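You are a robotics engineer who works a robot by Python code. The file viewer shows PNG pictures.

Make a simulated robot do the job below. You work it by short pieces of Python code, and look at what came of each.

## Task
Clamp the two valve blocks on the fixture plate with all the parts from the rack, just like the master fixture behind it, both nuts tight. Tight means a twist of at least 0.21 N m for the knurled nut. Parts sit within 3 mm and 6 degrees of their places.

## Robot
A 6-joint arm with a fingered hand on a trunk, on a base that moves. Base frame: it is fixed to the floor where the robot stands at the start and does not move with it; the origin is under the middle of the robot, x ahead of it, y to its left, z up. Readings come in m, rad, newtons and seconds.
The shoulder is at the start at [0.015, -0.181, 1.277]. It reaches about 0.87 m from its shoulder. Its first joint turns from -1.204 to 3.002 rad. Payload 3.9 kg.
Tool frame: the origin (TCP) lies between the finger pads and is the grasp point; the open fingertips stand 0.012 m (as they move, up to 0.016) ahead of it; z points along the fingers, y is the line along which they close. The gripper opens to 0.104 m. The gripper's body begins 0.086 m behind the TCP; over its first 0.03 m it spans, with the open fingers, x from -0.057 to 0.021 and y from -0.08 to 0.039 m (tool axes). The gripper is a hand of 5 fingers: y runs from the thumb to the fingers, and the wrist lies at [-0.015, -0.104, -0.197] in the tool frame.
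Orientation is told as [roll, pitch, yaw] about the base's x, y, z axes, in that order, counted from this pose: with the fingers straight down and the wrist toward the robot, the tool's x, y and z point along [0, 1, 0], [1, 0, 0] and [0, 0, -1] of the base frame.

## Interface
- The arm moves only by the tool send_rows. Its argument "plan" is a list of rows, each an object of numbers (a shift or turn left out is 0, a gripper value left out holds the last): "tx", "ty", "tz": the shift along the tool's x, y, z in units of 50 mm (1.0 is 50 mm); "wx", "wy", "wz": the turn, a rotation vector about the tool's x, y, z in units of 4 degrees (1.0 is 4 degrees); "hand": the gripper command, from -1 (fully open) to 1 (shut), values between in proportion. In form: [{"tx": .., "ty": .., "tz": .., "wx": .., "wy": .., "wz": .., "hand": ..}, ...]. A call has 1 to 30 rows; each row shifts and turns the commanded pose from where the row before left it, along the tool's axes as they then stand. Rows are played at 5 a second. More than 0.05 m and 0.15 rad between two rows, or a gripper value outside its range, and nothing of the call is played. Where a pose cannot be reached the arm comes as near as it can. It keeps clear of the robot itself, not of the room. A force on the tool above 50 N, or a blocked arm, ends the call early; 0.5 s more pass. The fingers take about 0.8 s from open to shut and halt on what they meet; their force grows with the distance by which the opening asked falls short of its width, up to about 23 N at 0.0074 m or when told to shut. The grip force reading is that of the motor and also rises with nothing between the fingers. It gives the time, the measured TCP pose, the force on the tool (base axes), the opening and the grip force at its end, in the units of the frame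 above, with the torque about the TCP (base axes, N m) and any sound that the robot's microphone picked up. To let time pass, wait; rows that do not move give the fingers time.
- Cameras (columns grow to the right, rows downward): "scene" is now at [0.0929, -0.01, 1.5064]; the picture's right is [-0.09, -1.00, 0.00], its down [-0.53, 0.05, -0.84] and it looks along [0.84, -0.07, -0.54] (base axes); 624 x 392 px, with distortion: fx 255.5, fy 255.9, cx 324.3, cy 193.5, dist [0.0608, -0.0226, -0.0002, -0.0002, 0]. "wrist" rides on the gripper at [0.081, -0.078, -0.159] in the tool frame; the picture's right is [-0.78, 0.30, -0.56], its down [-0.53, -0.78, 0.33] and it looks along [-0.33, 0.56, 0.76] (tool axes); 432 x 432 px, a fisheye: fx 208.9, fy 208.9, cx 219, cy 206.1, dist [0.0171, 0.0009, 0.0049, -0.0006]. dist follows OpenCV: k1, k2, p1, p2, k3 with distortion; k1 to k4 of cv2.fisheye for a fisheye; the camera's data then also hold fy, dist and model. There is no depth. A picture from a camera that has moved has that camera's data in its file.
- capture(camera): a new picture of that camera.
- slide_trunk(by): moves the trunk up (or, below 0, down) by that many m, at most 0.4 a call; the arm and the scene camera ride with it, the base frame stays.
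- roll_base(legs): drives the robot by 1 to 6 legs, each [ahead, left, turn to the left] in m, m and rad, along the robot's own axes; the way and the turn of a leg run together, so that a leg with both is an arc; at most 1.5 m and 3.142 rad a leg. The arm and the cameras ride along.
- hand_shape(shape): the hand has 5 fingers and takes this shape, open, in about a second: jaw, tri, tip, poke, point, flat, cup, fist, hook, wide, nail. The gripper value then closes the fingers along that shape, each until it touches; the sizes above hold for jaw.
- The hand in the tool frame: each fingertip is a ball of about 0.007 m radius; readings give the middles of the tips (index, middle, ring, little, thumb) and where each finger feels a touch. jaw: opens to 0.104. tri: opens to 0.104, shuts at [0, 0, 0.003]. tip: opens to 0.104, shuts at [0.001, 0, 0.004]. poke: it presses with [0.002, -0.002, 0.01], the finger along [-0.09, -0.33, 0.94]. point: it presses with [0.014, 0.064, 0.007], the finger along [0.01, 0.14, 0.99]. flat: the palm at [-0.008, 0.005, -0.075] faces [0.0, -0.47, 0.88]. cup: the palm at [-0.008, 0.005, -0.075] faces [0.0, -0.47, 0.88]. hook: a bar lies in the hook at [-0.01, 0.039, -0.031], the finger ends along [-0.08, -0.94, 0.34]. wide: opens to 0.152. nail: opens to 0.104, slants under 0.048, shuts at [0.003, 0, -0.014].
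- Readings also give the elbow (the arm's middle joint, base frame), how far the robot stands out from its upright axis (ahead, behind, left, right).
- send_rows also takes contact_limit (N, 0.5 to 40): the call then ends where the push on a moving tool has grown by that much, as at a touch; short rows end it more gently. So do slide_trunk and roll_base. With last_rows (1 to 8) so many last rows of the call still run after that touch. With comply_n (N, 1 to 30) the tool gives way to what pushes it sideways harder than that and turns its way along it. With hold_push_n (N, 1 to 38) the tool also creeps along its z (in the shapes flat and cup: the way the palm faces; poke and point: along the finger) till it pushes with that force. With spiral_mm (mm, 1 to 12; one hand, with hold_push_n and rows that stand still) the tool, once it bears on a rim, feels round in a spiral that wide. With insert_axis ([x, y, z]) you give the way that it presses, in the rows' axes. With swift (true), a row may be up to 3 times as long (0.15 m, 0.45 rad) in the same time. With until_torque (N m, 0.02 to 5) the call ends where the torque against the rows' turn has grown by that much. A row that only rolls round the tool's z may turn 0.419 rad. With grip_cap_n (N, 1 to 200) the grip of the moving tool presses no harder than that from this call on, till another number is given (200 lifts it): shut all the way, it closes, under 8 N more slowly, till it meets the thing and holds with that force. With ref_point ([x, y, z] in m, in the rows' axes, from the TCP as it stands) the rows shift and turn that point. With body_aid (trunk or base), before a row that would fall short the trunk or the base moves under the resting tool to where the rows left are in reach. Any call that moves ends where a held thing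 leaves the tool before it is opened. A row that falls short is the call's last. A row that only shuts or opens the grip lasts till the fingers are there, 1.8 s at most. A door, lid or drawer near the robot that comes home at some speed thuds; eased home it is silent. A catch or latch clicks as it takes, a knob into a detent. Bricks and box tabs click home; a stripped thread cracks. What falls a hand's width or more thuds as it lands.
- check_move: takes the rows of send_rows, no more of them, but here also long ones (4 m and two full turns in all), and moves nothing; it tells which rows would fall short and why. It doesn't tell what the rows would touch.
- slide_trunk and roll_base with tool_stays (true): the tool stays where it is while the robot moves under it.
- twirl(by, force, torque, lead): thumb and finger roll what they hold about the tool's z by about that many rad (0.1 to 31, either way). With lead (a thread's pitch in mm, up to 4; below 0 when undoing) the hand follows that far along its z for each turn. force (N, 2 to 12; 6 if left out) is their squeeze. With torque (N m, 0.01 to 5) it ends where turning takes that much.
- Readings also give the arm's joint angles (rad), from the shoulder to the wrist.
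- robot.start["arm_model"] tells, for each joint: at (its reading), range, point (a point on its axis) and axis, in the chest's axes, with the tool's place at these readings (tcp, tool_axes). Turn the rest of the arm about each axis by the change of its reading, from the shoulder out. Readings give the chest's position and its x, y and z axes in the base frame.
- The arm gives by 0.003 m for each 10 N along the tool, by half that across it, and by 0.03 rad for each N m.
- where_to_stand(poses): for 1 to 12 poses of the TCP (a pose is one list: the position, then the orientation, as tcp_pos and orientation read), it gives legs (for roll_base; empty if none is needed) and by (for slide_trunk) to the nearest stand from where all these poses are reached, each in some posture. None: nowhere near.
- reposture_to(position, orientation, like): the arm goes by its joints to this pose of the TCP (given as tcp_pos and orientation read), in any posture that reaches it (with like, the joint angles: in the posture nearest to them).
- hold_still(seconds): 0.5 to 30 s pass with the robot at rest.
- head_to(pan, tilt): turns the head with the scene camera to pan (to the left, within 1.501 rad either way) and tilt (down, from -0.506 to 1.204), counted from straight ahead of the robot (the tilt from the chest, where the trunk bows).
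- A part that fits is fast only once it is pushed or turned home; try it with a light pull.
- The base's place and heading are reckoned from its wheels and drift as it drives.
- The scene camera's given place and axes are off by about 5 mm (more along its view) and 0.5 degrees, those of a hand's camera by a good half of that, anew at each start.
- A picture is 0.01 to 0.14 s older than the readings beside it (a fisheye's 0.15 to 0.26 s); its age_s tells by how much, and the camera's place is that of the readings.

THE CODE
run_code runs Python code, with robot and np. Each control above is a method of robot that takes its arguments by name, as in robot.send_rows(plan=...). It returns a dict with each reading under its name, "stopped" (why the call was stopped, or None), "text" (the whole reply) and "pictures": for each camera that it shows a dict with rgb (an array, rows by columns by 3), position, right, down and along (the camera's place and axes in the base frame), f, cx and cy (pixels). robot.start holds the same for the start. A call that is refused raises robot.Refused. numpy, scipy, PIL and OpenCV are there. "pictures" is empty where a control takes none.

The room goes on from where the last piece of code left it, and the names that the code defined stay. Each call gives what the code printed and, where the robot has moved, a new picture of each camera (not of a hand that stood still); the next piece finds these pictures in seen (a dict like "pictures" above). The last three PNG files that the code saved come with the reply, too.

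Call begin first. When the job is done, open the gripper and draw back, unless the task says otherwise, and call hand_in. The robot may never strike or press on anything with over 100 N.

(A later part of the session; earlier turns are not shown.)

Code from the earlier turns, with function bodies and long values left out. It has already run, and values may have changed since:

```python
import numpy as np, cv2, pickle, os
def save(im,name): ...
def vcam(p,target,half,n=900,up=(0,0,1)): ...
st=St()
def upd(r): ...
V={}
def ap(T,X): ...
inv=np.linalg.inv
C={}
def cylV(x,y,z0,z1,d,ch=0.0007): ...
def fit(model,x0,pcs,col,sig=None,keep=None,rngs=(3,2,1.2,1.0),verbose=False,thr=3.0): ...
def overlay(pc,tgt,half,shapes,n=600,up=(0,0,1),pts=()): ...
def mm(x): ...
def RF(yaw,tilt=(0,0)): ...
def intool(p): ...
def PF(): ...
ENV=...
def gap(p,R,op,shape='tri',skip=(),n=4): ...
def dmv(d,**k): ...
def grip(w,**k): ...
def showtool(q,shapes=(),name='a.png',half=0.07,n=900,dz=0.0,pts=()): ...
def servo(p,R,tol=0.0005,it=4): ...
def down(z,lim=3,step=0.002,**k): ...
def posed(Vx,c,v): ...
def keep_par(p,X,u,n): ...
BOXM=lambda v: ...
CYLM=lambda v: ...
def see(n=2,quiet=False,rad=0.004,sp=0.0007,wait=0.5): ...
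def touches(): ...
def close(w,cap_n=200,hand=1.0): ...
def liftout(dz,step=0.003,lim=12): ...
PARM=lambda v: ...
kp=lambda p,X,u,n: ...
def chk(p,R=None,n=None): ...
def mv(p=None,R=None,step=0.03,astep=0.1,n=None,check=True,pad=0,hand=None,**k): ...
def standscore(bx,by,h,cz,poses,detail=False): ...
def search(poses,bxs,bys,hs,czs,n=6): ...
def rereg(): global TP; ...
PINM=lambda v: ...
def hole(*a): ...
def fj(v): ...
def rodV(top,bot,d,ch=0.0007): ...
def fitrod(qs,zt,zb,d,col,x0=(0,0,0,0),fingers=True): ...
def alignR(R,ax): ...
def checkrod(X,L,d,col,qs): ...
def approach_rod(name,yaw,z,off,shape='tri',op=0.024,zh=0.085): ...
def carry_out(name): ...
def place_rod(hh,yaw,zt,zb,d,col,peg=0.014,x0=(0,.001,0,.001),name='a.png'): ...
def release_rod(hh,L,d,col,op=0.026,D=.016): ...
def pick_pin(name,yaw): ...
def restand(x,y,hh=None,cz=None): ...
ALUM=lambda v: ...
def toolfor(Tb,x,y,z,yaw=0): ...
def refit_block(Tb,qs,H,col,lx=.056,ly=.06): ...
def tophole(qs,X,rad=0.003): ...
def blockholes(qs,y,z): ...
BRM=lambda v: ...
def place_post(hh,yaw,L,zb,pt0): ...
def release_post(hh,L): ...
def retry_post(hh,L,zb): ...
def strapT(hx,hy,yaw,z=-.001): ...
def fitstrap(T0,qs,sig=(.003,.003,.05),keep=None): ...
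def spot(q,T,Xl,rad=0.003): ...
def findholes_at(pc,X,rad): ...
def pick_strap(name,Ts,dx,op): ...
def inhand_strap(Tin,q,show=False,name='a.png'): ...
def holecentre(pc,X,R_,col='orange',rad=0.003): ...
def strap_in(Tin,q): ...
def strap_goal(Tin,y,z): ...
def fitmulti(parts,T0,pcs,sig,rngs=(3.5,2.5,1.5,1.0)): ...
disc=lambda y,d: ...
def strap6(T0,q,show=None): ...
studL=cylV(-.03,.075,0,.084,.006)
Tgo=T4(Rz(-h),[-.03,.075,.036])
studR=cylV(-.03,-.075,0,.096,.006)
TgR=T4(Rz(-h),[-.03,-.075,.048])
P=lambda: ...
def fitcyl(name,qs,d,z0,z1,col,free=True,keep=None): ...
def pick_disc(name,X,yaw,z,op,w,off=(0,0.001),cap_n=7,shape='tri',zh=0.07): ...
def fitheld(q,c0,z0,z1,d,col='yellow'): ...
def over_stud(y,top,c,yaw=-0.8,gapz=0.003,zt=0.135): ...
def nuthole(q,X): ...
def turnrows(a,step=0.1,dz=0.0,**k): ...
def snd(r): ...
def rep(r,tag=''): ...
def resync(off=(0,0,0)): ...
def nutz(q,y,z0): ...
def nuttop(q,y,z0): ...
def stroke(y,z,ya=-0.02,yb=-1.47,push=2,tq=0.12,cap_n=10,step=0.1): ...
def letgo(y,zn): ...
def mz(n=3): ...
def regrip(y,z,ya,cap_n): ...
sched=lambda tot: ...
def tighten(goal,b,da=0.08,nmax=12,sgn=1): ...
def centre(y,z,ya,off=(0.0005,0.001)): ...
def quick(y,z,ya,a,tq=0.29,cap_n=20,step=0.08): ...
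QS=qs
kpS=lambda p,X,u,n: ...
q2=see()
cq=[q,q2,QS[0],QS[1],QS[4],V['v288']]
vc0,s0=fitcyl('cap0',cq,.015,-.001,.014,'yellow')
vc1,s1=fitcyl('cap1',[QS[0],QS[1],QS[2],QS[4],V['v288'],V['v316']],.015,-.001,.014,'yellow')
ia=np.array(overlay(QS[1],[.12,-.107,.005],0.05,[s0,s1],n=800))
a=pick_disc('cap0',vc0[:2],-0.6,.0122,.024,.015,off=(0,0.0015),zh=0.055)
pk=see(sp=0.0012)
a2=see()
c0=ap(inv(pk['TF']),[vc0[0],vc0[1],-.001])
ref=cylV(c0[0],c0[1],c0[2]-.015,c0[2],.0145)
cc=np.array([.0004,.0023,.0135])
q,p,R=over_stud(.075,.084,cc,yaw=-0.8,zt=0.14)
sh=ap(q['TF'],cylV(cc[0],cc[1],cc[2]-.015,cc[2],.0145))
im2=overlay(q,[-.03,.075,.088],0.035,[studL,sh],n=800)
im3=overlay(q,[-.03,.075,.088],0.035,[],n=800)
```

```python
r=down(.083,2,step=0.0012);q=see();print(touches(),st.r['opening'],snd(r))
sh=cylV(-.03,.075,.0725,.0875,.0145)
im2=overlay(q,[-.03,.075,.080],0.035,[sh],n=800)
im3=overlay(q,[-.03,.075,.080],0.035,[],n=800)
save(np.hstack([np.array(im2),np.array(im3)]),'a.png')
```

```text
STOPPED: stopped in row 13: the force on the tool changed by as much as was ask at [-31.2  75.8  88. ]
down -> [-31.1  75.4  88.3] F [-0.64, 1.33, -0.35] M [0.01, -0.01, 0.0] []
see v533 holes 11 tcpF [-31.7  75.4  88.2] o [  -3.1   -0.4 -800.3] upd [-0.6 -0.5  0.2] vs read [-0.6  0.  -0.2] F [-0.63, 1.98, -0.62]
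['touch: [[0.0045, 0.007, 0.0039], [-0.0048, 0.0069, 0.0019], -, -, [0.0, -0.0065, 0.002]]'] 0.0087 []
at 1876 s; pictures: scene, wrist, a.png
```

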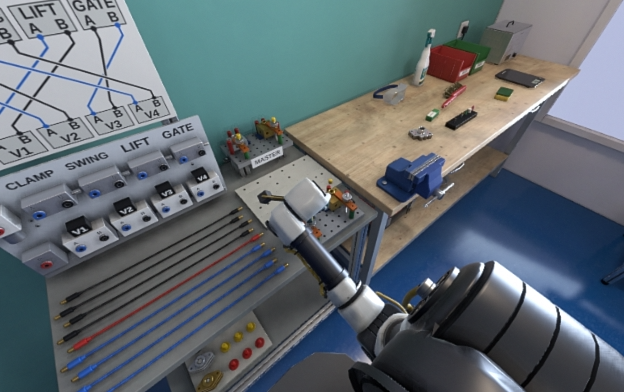

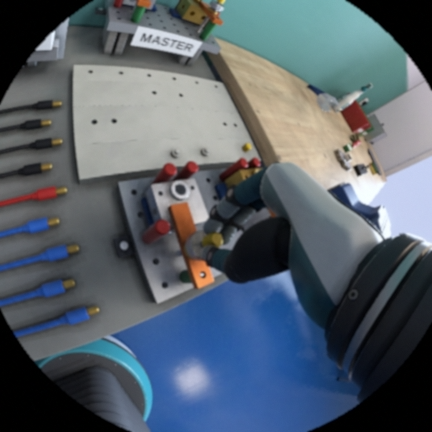

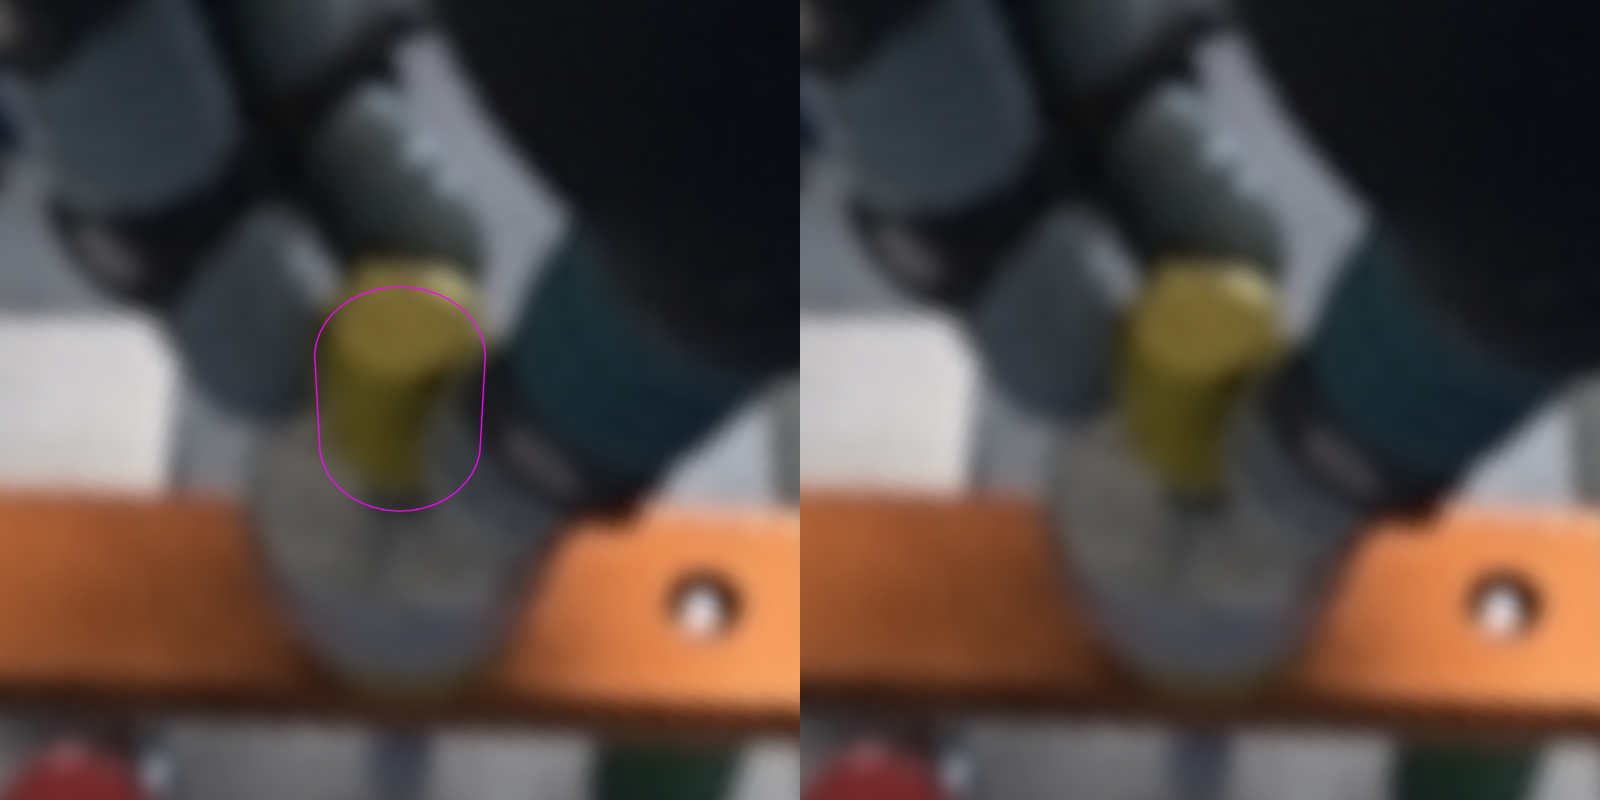

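```python
dmv([-0.0002,0.0008,0]);upd(robot.hold_still(seconds=0.5));print(st.r['mean force'])
r=down(.081,3.5,step=0.001);q=see();print(touches(),st.r['opening'],snd(r))
im2=overlay(q,[-.03,.075,.080],0.035,[sh],n=800);save(im2,'a.png')
```

```text
[-0.99, 2.64, -0.43]
STOPPED: stopped in row 8: the force on the tool changed by as much as was aske at [-31.8  74.6  84.5]
down -> [-31.9  74.7  84.5] F [-0.54, -0.71, 2.09] M [-0.04, 0.01, 0.0] []
see v534 holes 10 tcpF [-32.4  76.2  84.1] o [  -2.1   -0.9 -800.4] upd [-0.6  1.6 -0.4] vs read [-0.6  1.5 -0.4] F [-0.91, -0.62, 2.05]
['touch: [[0.005, 0.0075, 0.0035], [-0.0046, 0.0071, 0.0027], -, -, [0.0002, -0.0053, 0.002]]'] 0.0107 []
at 1880 s; pictures: scene, wrist, a.png
```

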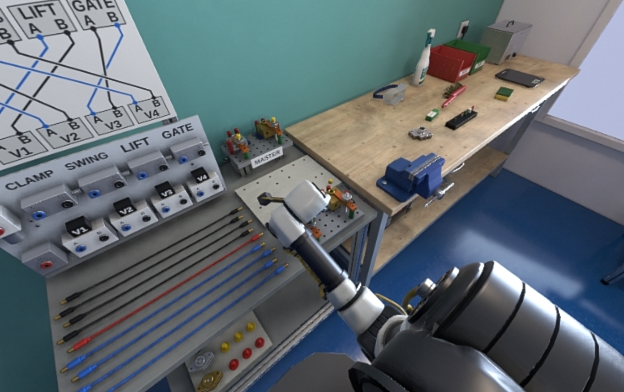

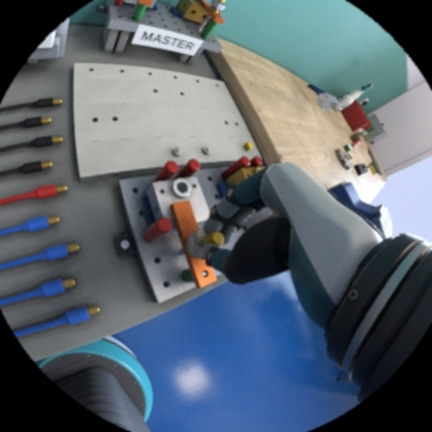

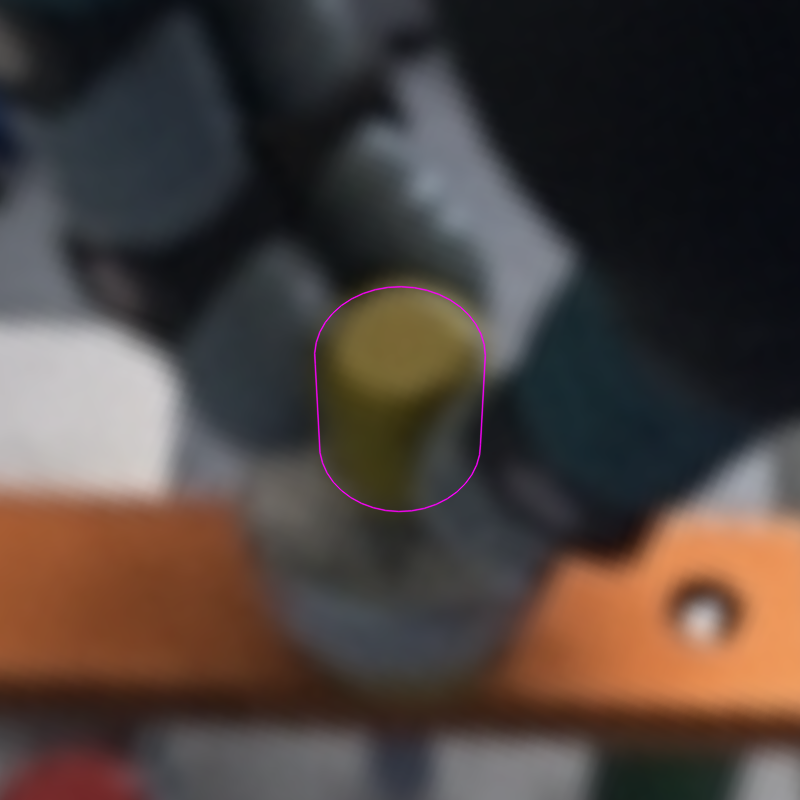

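```python
dmv([0,0,0.0006]);grip(0.026);upd(robot.hold_still(seconds=0.5));print(touches(),st.r['mean force'])
dmv([0,0,0.02]);q=see();mv([-.032,.076,.14],R,step=0.012);q2=see();V['v350']=q2
ENV['cL']=('c',-.03,.075,.015,.072,.087)
ia=np.array(overlay(q2,[-.03,.075,.075],0.045,[sh],n=800))
mv([.05,-.02,.145],-0.7);mv([.1164,-.1333,.12],-0.45);see(quiet=True);mv([.1164,-.1333,.08],-0.45,step=0.015);q=see()
m=lambda v:cylV(v[0],v[1],-.001,.0135,.0135)
v,inf=fit(m,[.1164,-.1333],[q,QS[0],QS[1],QS[2],QS[4]],'yellow',sig=[.003,.003]);print(mm(v),inf['n'],inf['rms']);vc1=v
a=pick_disc('cap1',vc1[:2],-0.45,.0125,.024,.015,off=(0,0.002),zh=0.06)
save(np.hstack([ia,np.array(showtool(a,[m(v)],name=None,half=0.04,n=800))]),'a.png')
```

```text
[] [0.1, 0.24, -0.25]
see v535 holes 11 tcpF [-31.8  76.1 104.1] o [  -2.1   -0.7 -800.2] upd [ 0.7 -0.2 -0.6] vs read [-1.4  1.2  0.2] F [-0.23, 0.27, 0.12]
see v536 holes 13 tcpF [-33.2  75.9 140.2] o [  -1.8    0.8 -800.7] upd [-1.2 -0.1  0.2] vs read [-1.5 -0.8  0.5] F [-0.06, 0.08, -0.14]
see v538 holes 24 tcpF [ 116.6 -131.3   79.4] o [   0.1    0.3 -444.7] upd [ 0.2  2.  -0.6] vs read [-1.3  1.  -0.7] F [-0.01, 0.2, 0.14]
[ 115.6 -132.4] 118 0.34
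gap (14.0, 'plate', 'thumb')
down -> [ 115.2 -134.1   11.3] F [-0.05, -0.41, 0.21] M [-0.01, -0.02, 0.01] []
see v542 holes 11 tcpF [ 114.5 -131.8   11.7] o [   1.1    0.3 -453.3] upd [ 0.4  0.  -0.8] vs read [-0.6  2.3  0.4] F [0.2, -0.04, 0.8]
['touch: [[0.0098, 0.0198, 0.012], -, -, -, -]']
see v543 holes 11 tcpF [ 114.1 -131.4   12.8] o [   1.6    0.4 -453.2] upd [0.3 0.2 0.3] vs read [0.2 0.3 1.2] F [0.4, -0.12, -0.29]
at 1900 s; pictures: scene, wrist, a.png
```

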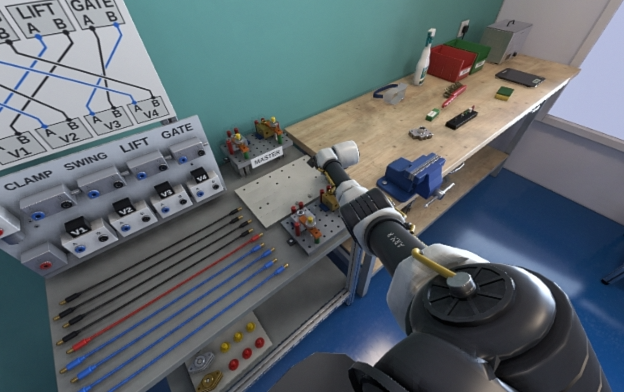

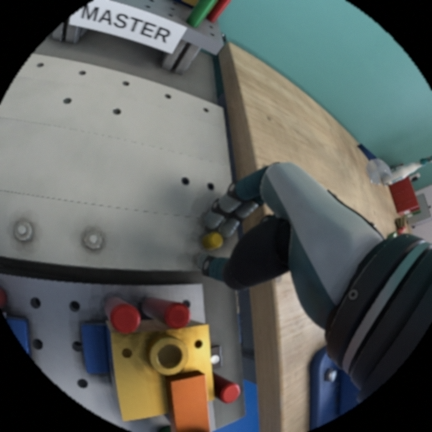

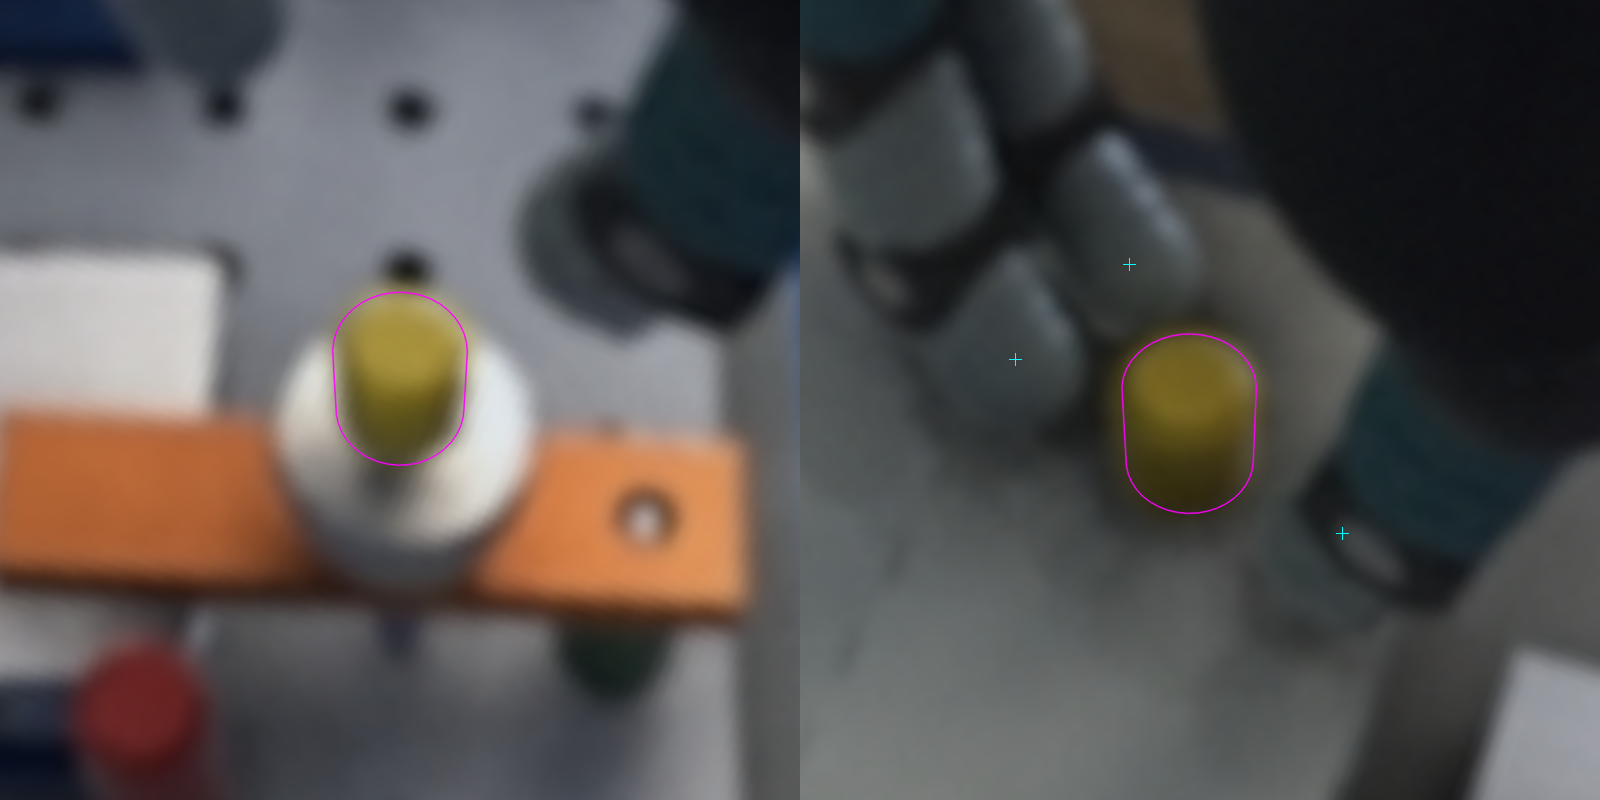

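```python
close(0.015,cap_n=6);pk=see(sp=0.0012)
liftout(0.010);dmv([0,0,0.025]);a2=see();print(touches());ENV.pop('cap1')
c0=ap(inv(pk['TF']),[vc1[0],vc1[1],-.001]);print('underside in tool at pick',mm(c0))
b0,ax0,sh0=fitrod([pk],c0[2]-.015,c0[2],.014,'yellow',x0=(c0[0],c0[1],c0[0],c0[1]))
b1,ax1,sh1=fitrod([a2],c0[2]-.015,c0[2],.014,'yellow',x0=(c0[0],c0[1],c0[0],c0[1]))
assert len(touches()) and st.r['opening']>0.005
cc=np.array([np.clip(b1[0],-.0005,.0008),np.clip(b1[1]-0.0006,.0012,.0028),c0[2]]);print(mm(cc))
q,p,R=over_stud(-.075,.096,cc,yaw=-0.8,zt=0.145);print(touches(),st.r['opening'])
b1,ax1,sh1=fitrod([q],cc[2]-.015,cc[2],.014,'yellow',x0=(cc[0],cc[1],cc[0],cc[1]))
sh=ap(q['TF'],cylV(cc[0],cc[1],cc[2]-.015,cc[2],.0145))
im2=overlay(q,[-.03,-.075,.1],0.035,[studR,sh],n=800)
im3=overlay(q,[-.03,-.075,.1],0.035,[],n=800)
save(np.hstack([np.array(im2),np.array(im3)]),'a.png')
```

```text
closed op 0.0128 g 6.1 F [-0.19, -0.11, 0.19] M [-0.03, -0.02, -0.02] ['touch: [[0.0063, 0.0083, 0.0026], [-0.0049, 0.0093, 0.0035], -, -, [0.0001, -0.0037, 0.0023]]'] [[7.8, 11.4, 2.8], [-9.1, 13.7, 3.4], [0.0, -9.6, 2.5]]
see v544 holes 11 tcpF [ 114.2 -131.4   12.8] o [   1.8    0.4 -453.3] upd [ 0.1 -0.   0. ] vs read [0.3 0.2 1.1] F [-0.35, -0.08, -0.05]
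  z 15.8 [-0.03 -0.04 -0.07] 0.0128;  z 18.8 [-0.04 -0.11 -0.02] 0.0128;  z 21.8 [-0.2  -0.05 -0.22] 0.0128;
see v545 holes 15 tcpF [ 114.  -130.7   46.7] o [   0.2    0.3 -444.6] upd [-0.2  0.7 -0.2] vs read [-1.1 -0.2  0.8] F [0.0, -0.08, -0.05]
['touch: [[0.0053, 0.0083, 0.0034], [-0.0057, 0.0088, 0.003], -, -, [-0.001, -0.0043, 0.0029]]']
underside in tool at pick [-0.3  1.7 13.8]
rod top [-0.6  1.8] bottom [-0.3  4. ] tilt deg [0.9 8.1] 29 0.11
rod top [-1.7  2.2] bottom [-0.8  2.6] tilt deg [3.6 1.4] 38 0.17
[-0.5  2.  13.8]
servo 2 pnp 23 err [0.2 0.3 0.7] rot [ 2.8 -1.9  0.4]
['touch: [[0.0053, 0.0082, 0.0034], [-0.0047, 0.0095, 0.003], -, -, [-0.0001, -0.0034, 0.0028]]'] 0.0089
rod top [-0.9  2.7] bottom [-0.1  2.6] tilt deg [ 2.8 -0.1] 28 0.26
at 1915 s; pictures: scene, wrist, a.png
```

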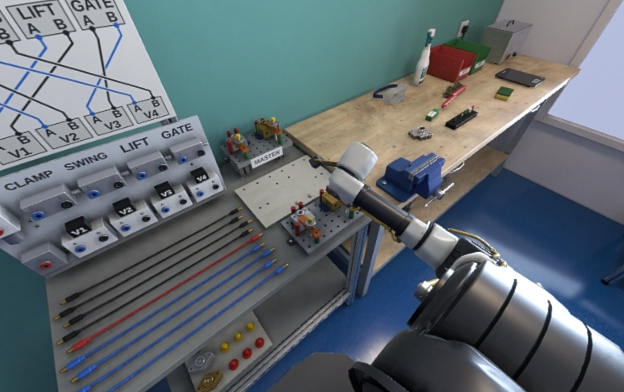

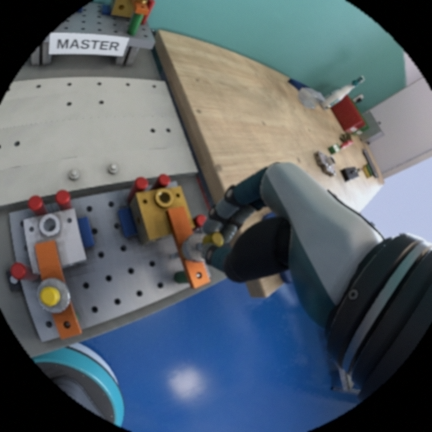

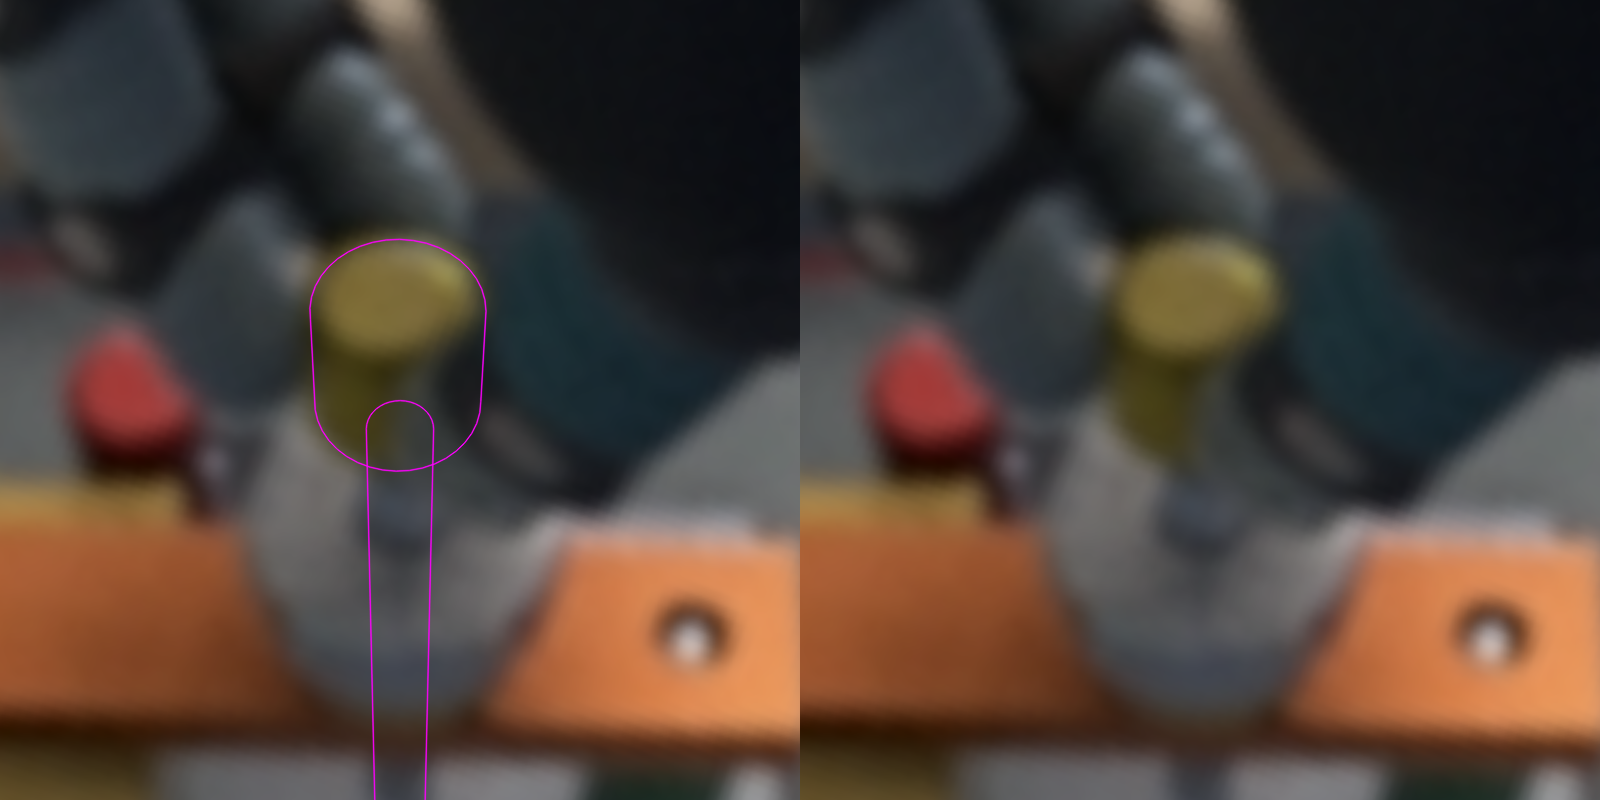

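```python
dmv([-0.0007,0,0]);q=see()
r=down(.094,2,step=0.0012);q=see();print(touches(),st.r['opening'],snd(r))
sh=cylV(-.03,-.075,.0845,.0995,.0145)
im2=overlay(q,[-.03,-.075,.092],0.035,[sh],n=800)
im3=overlay(q,[-.03,-.075,.092],0.035,[],n=800)
save(np.hstack([np.array(im2),np.array(im3)]),'a.png')
```

```text
see v550 holes 23 tcpF [-31.8 -73.1 113.3] o [   4.2    1.5 -799.5] upd [-0.2 -0.2 -0.3] vs read [-1.8  1.  -0.3] F [0.32, -0.03, -0.07]
STOPPED: stopped in row 16: the force on the tool changed by as much as was ask at [-29.9 -73.1  99.8]
down -> [-29.9 -72.9 100. ] F [-0.34, 0.03, 0.96] M [0.04, -0.02, -0.02] []
see v551 holes 24 tcpF [-32.2 -72.3  99.4] o [   4.1    2.  -799.8] upd [-2.3  0.8 -0.4] vs read [-2.3  0.6 -0.6] F [-0.5, 0.1, 1.08]
['touch: [[0.0063, 0.0069, 0.0025], [-0.0048, 0.009, 0.0036], -, -, [-0.0003, -0.0038, 0.0026]]'] 0.0084 []
at 1921 s; pictures: scene, wrist, a.png
```

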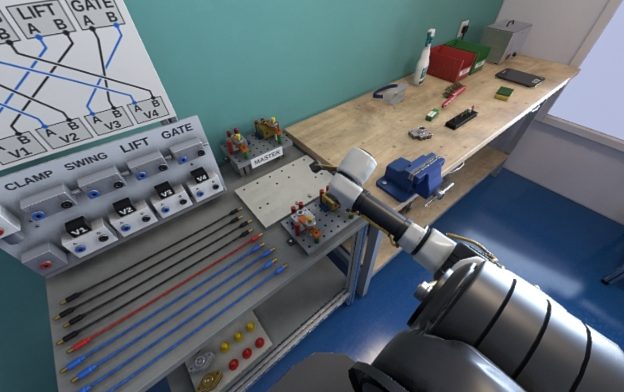

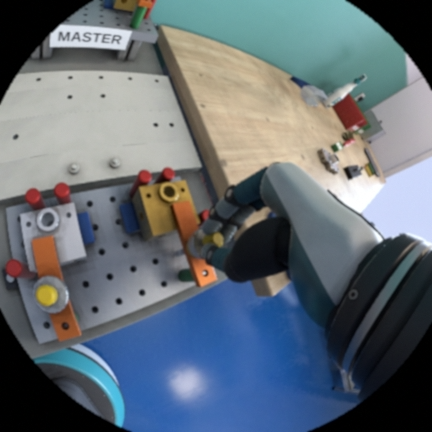

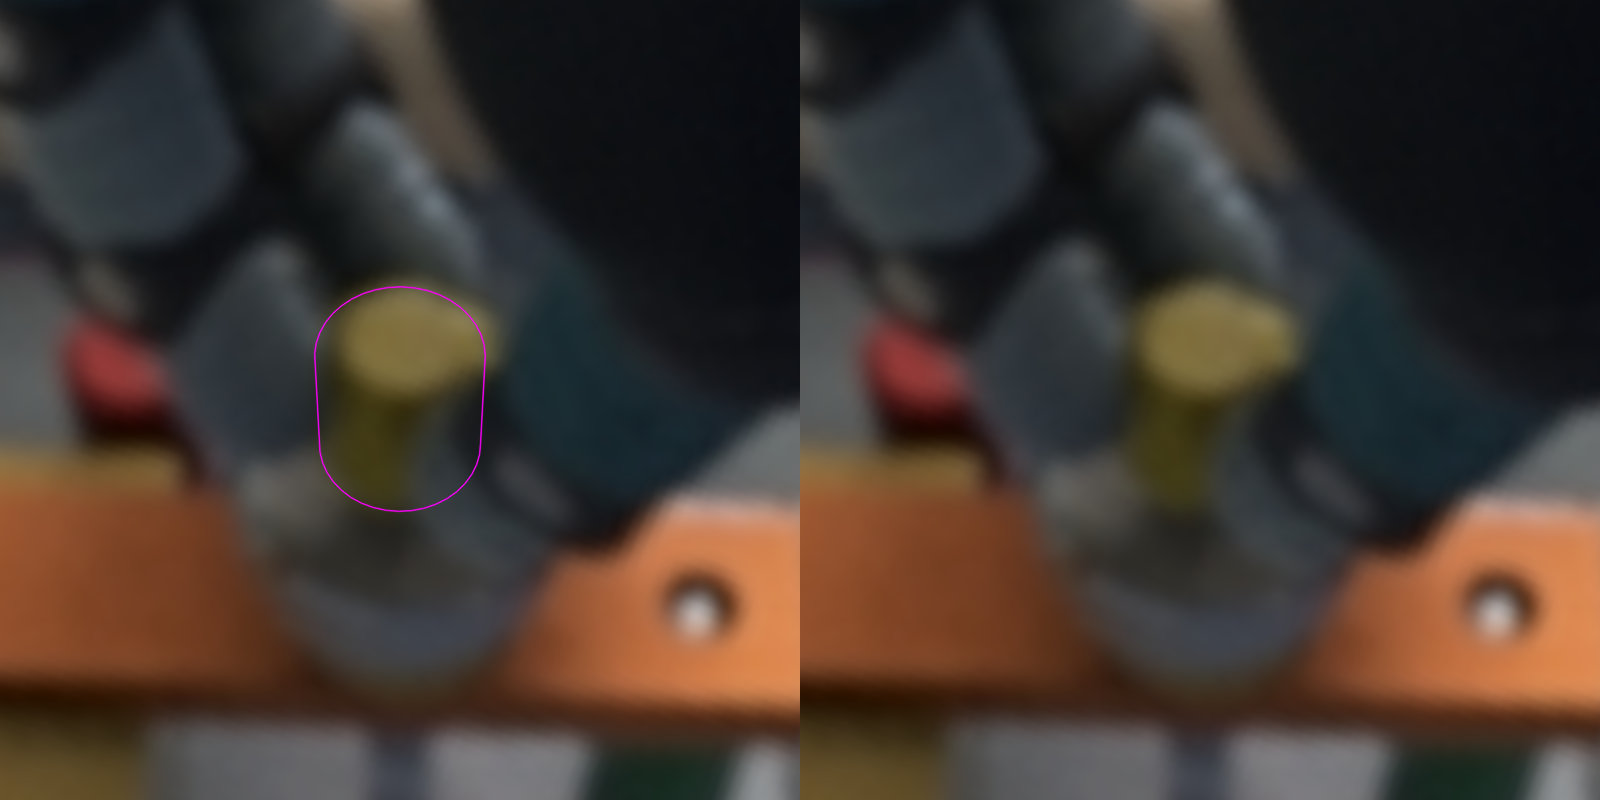

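```python
r=down(.094,3,step=0.001);q=see();print(touches(),snd(r))
dmv([0,0,0.0006]);grip(0.026);upd(robot.hold_still(seconds=0.5));print(touches(),st.r['mean force'])
dmv([0,0,0.02]);q=see();mv([-.032,-.074,.155],R,step=0.012);q2=see();V['v351']=q2
ENV['cR']=('c',-.03,-.075,.015,.084,.099)
save(np.hstack([np.array(overlay(x,[-.03,-.075,.087],0.045,[sh],n=800)) for x in (q,q2)]),'a.png')
```

```text
STOPPED: stopped in row 5: the force on the tool changed by as much as was aske at [-31.1 -73.2  98.1]
down -> [-31.  -73.6  98. ] F [-0.19, 0.57, 0.67] M [-0.02, 0.01, 0.01] []
see v552 holes 24 tcpF [-32.1 -73.   98.1] o [   4.1    2.1 -799.6] upd [-1.   0.2  0.1] vs read [-1.   0.8 -0.8] F [-0.01, 1.91, 0.9]
['touch: [[0.0056, 0.0068, 0.0025], [-0.005, 0.0079, 0.0033], -, -, [-0.0008, -0.0054, 0.0018]]'] []
[] [-0.13, 0.13, -0.27]
see v553 holes 23 tcpF [-33.1 -72.1 118.5] o [   4.4    2.6 -799.7] upd [-1.   0.9 -0.2] vs read [-1.1  0.2 -0.6] F [0.23, 0.11, 0.24]
see v554 holes 27 tcpF [-32.3 -74.6 155.4] o [  -2.4    1.4 -800.2] upd [-0.3 -0.6  0.4] vs read [-1.7  0.1 -0. ] F [0.16, 0.22, -0.09]
at 1929 s; pictures: scene, wrist, a.png
```

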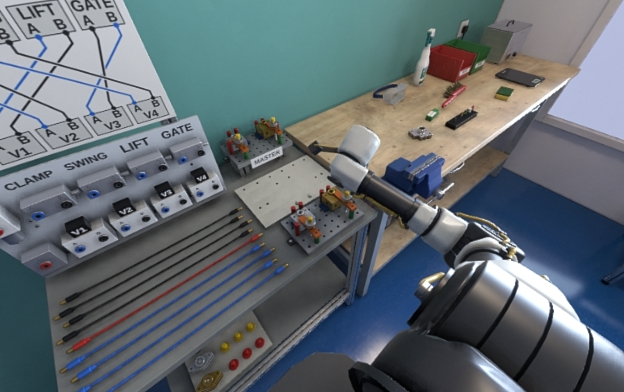

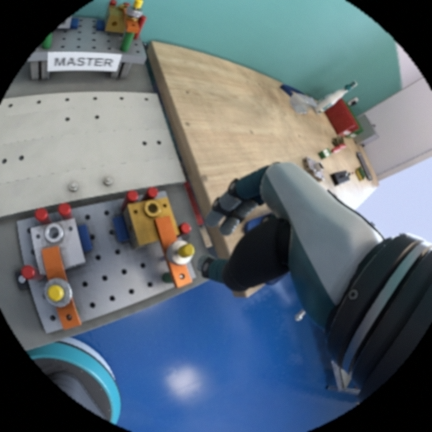

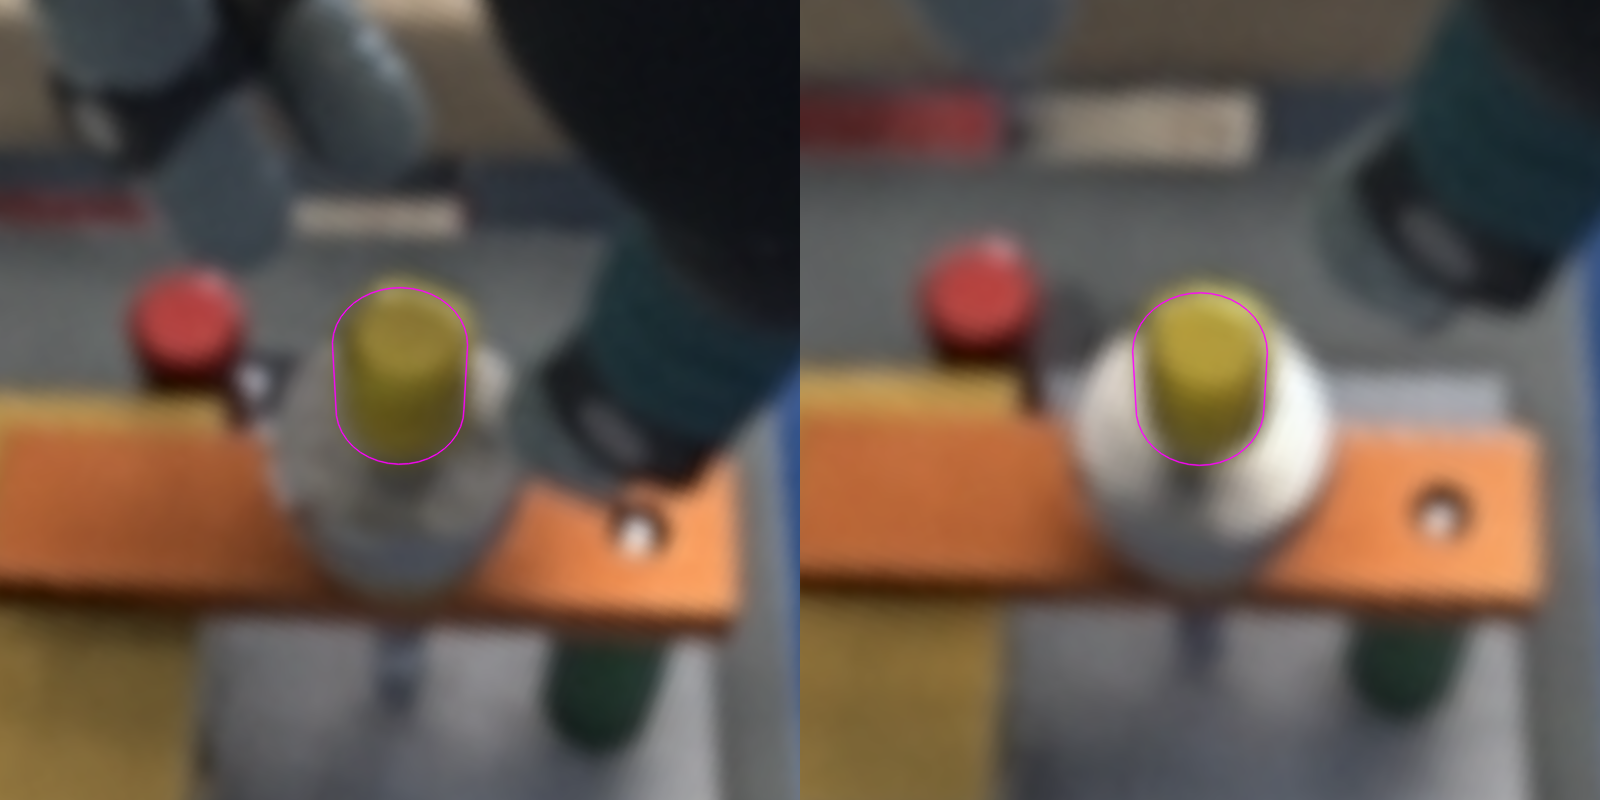

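```python
mv([-.05,-.04,.16],-0.8);see(quiet=True)
PV=np.array([[-.10,-.04,.16,-.8],[-.20,-.10,.12,-.8],[-.20,-.10,.0,-.8],[-.20,0.0,.0,-.8],[-.05,-.04,.16,-.8]])
_=search(PV,np.arange(.3,.55,.04),np.arange(.28,.46,.04),[0.02],[1.345],4)
for p_ in PV: print(gap(p_[:3],RF(p_[3]),.026,'tri',n=2))
```

```text
(0.571, np.float64(0.41999999999999993), 0.44, 0.02, 1.345)
(0.524, np.float64(0.4599999999999999), 0.44, 0.02, 1.345)
(0.517, np.float64(0.41999999999999993), 0.4, 0.02, 1.345)
(0.492, np.float64(0.37999999999999995), 0.4, 0.02, 1.345)
[[-0.1   -0.04   0.16  -0.8    0.535  0.609  0.102  1.111  1.417]
 [-0.2   -0.1    0.12  -0.8    0.711  0.477  0.002  1.141  1.688]
 [-0.2   -0.1    0.    -0.8    0.748  0.49   0.062  1.084  1.368]
 [-0.2    0.     0.    -0.8    0.807  0.483  0.121  1.048  1.564]
 [-0.05  -0.04   0.16  -0.8    0.576  0.66   0.128  1.139  1.123]]
[(68.1, 'cR', 'index'), (73.4, 'studR', 'index')]
[(102.3, 'bench', 'middle'), (102.7, 'vise', 'little')]
[(35.6, 'bench', 'middle'), (43.5, 'table', 'index')]
[(43.5, 'table', 'index'), (87.0, 'plate', 'index')]
[(51.2, 'cR', 'middle'), (55.1, 'studR', 'middle')]
at 1931 s; pictures: scene, wrist
```

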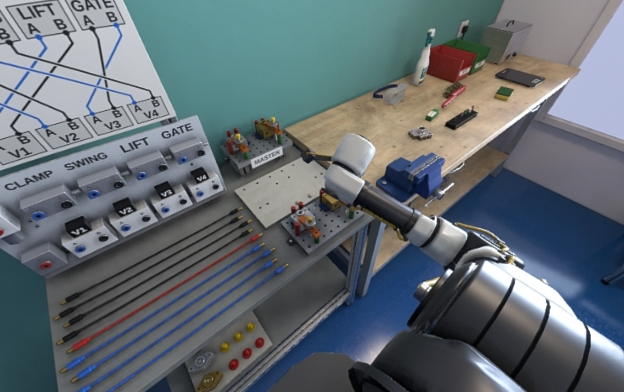

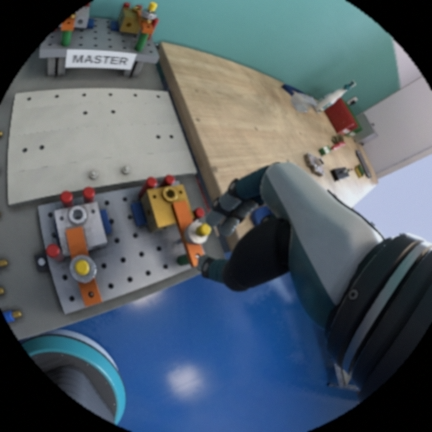

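```python
restand(0.43,0.415,0.02)
FV=[]
for p_,yw in (([-.12,-.06,.16],-0.8),([-.19,-.08,.10],-0.8),([-.20,-.08,.02],-0.8),([-.20,0.0,.02],-0.8)):
    mv(p_,yw);q=see(sp=0.002);FV.append(q);print(mm(q['position']))
def stack(y,z): return [cylV(-.03,y,z+.021,z+.0315,.030),cylV(-.03,y,z+.010,z+.015,.024),cylV(-.03,y,z+.0365,z+.0515,.0145)]
ims=[]
for y,z in ((.075,.036),(-.075,.048)):
    ims.append(np.hstack([np.array(overlay(c,[-.03,y,z+.025],0.045,stack(y,z),n=620)) for c in (FV[2],FV[3],C['m5'])]))
save(np.vstack(ims),'a.png')
save(np.vstack([np.array(vcam(c,np.array([0,0,.04]),0.15,1100)[0] if isinstance(vcam(c,np.array([0,0,.04]),0.15,100),tuple) else vcam(c,np.array([0,0,.04]),0.15,1100))[250:900] for c in (FV[2],C['m5'])]),'b.png')
```

```text
base [0.4265, 0.4101, 0.017] None
look v556 pnp 15 0.05 tcpF [-48.1 -43.  158.3] o [   4.2   18.8 -803. ] pnp-read [-2.5 -3.7 -2.3] [17.3  5.5  2.4]
see v557 holes 22 tcpF [-122.3  -59.5  159.1] o [  -3.1   -6.8 -801.1] upd [-2.3  0.5 -0.9] vs read [-1.2  1.3 -0.3] F [-0.17, -0.17, -0.01]
[-122.    50.3  313.3]
see v558 holes 17 tcpF [-190.9  -78.2  101. ] o [  -2.1   -8.  -792.4] upd [-0.9  1.8  1. ] vs read [-0.7  1.9 -0.7] F [0.08, 0.31, 0.05]
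[-191.7   31.6  255.2]
see v559 holes 13 tcpF [-201.3  -80.4   18.3] o [  -4.1   -0.  -800.9] upd [-1.3 -0.4 -1.7] vs read [-0.4  3.1 -0.7] F [0.11, -0.31, 0.03]
[-200.1   28.8  172.9]
see v560 holes 14 tcpF [-199.4   -0.5   22.3] o [   1.8   -1.  -802.6] upd [ 0.6 -0.5  2.3] vs read [-0.8  3.3  0. ] F [0.02, -0.05, -0.15]
[-198.8  108.2  177.3]
Traceback (most recent call last):
  File "code191", line 10, in <module>
    save(np.vstack([np.array(vcam(c,np.array([0,0,.04]),0.15,1100)[0] if isinstance(vcam(c,np.array([0,0,.04]),0.15,100),tuple) else vcam(c,np.array([0,0,.04]),0.15,1100))[250:900] for c in (FV[2],C['m5'])]),'b.png')
                    ~~~~~~~~~~~~~~~~~~~~~~~~~~~~~~~~~~~~~~~~~~~~~~~~~~~~~~~~~~~~~~~~~~~~~~~~~~~~~~~~~~~~~~~~~~~~~~~~~~~~~~~~~~~~~~~~~~~~~~~~~~~~~~~~~~~~~~~~~~~~~~~~~~~~~~~^^^^^^^^^
IndexError: too many indices for array: array is 0-dimensional, but 1 were indexed
at 1944 s; pictures: scene, wrist, a.png
```

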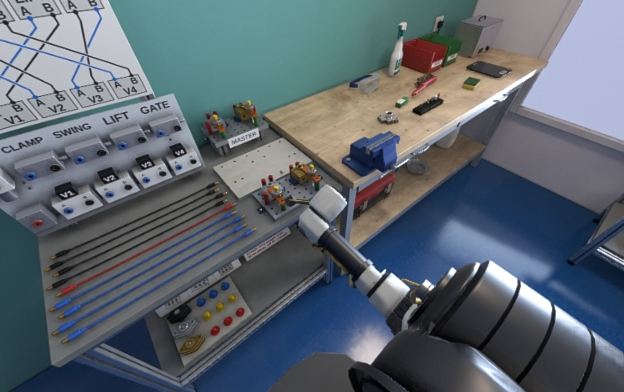

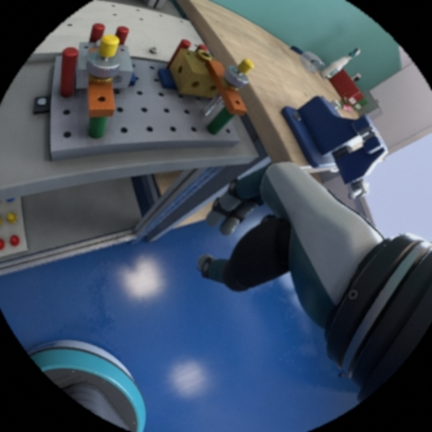

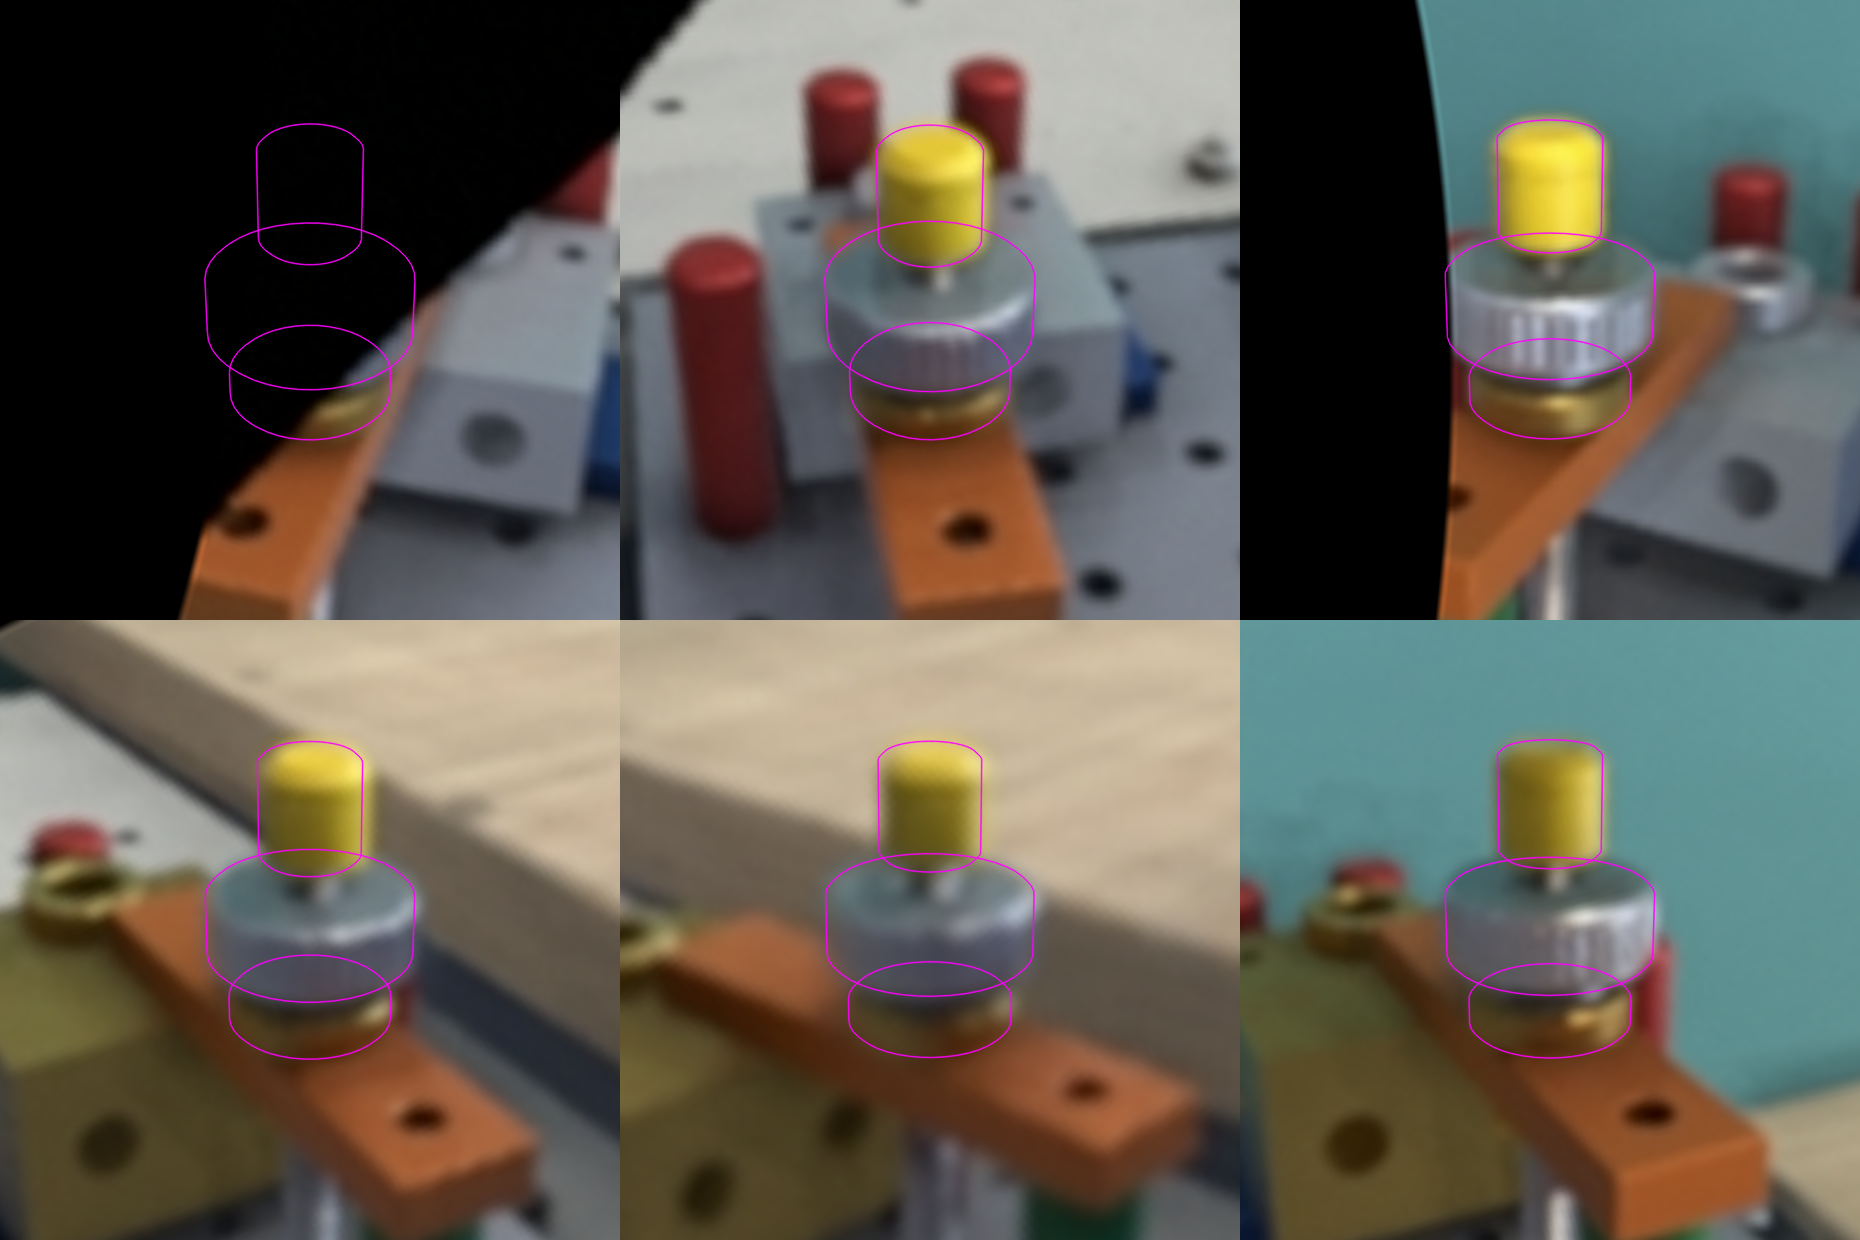

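```python
mv([-.20,0.0,.10],-0.8);mv([-.13,-.02,.16],-0.8);q=see();FV.append(q)
mv([-.03,-.05,.17],-0.8);q=see();FV.append(q)
allq=[V['v351'],V['v350'],FV[0],FV[1],FV[3],FV[4],FV[5]]
for k in ('p20','p41','p42','p45','p46','p27'):
    o=ENV[k];print(k,mm(np.array(o[1:3],float)),end=' ');checkrod(np.array(o[1:3],float),.056,.016,'red',allq)
for k,L in (('p01',.036),('p06',.048)):
    o=ENV[k];m=lambda v:cylV(v[0],v[1],0,L,.017)
    v,inf=fit(m,np.array(o[1:3],float),[FV[1],FV[2],FV[3]],'green',sig=[.003,.003],keep=lambda p,X,u,n:X[:,2]<L-.012);print(k,mm(v),inf['n'],inf['rms'])
blockholes([V['v351'],FV[0],FV[4],FV[5]],.0665,.036);blockholes([V['v351'],FV[5]],-.0665,.048)
kpS=lambda p,X,u,n:(np.abs(X[:,0]+.03)>0.02)
Tst=fitstrap(TgR,[V['v351'],FV[0],FV[4],FV[1]],keep=kpS);Tst=fitstrap(Tgo,[V['v351'],FV[0],FV[4],FV[5]],keep=kpS)
def ov(c): return np.array(overlay(c,[0,0,.035],0.14,[],n=900))[130:800]
save(np.vstack([np.hstack([ov(FV[1]),ov(C['m2'])]),np.hstack([ov(FV[0]),ov(C['m3'])])]),'a.png')
```

```text
see v561 holes 21 tcpF [-128.2  -20.6  159.3] o [   5.8   -0.5 -802.8] upd [ 1.8 -0.6 -0.7] vs read [-2.2  1.7 -0.5] F [-0.1, -0.11, -0.1]
see v562 holes 30 tcpF [-28.9 -50.1 169.2] o [  -2.7    0.9 -801. ] upd [ 1.1 -0.1 -0.8] vs read [-2.2  1.9 -0.3] F [0.19, 0.42, 0.01]
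p20 [  0. 105.] placed: top [ -0.6 104.3] foot [  1.  104.7] height 54.5 373 0.44
p41 [60. 75.] placed: top [59.4 74.9] foot [58.5 76.1] height 54.8 196 0.4
p42 [60. 45.] placed: top [59.6 44.9] foot [71.3 45. ] height 53.2 205 0.35
p45 [ 60. -45.] placed: top [ 59.7 -46.2] foot [ 58.7 -45.3] height 53.9 271 0.36
p46 [ 60. -75.] placed: top [ 59.5 -76.5] foot [ 53.5 -74.2] height 54.2 164 0.43
p27 [   0. -105.] placed: top [  -1.3 -105.9] foot [ -5.5 -98.1] height 55.9 141 0.37
p01 [-60.3  75.2] 140 0.36
p06 [-59.2 -75.5] 173 0.42
holes L [[39.8, 86.7], [40.4, 86.3], [40.0, 86.5], [39.6, 86.7]] R [[39.6, 42.5], [40.2, 42.1], [40.2, 42.5], [39.6, 42.7]] mid [39.9 64.5] yaw deg -0.1
holes L [[39.4, -45.7], [39.0, -45.7]] R [[39.0, -89.7], [38.8, -89.5]] mid [ 39.1 -67.6] yaw deg -0.4
strap change [  1.7  -0.4 -85.2] 274 0.48
strap change [  0.2  -0.5 -32.9] 481 0.23
at 1949 s; pictures: scene, wrist, a.png
```

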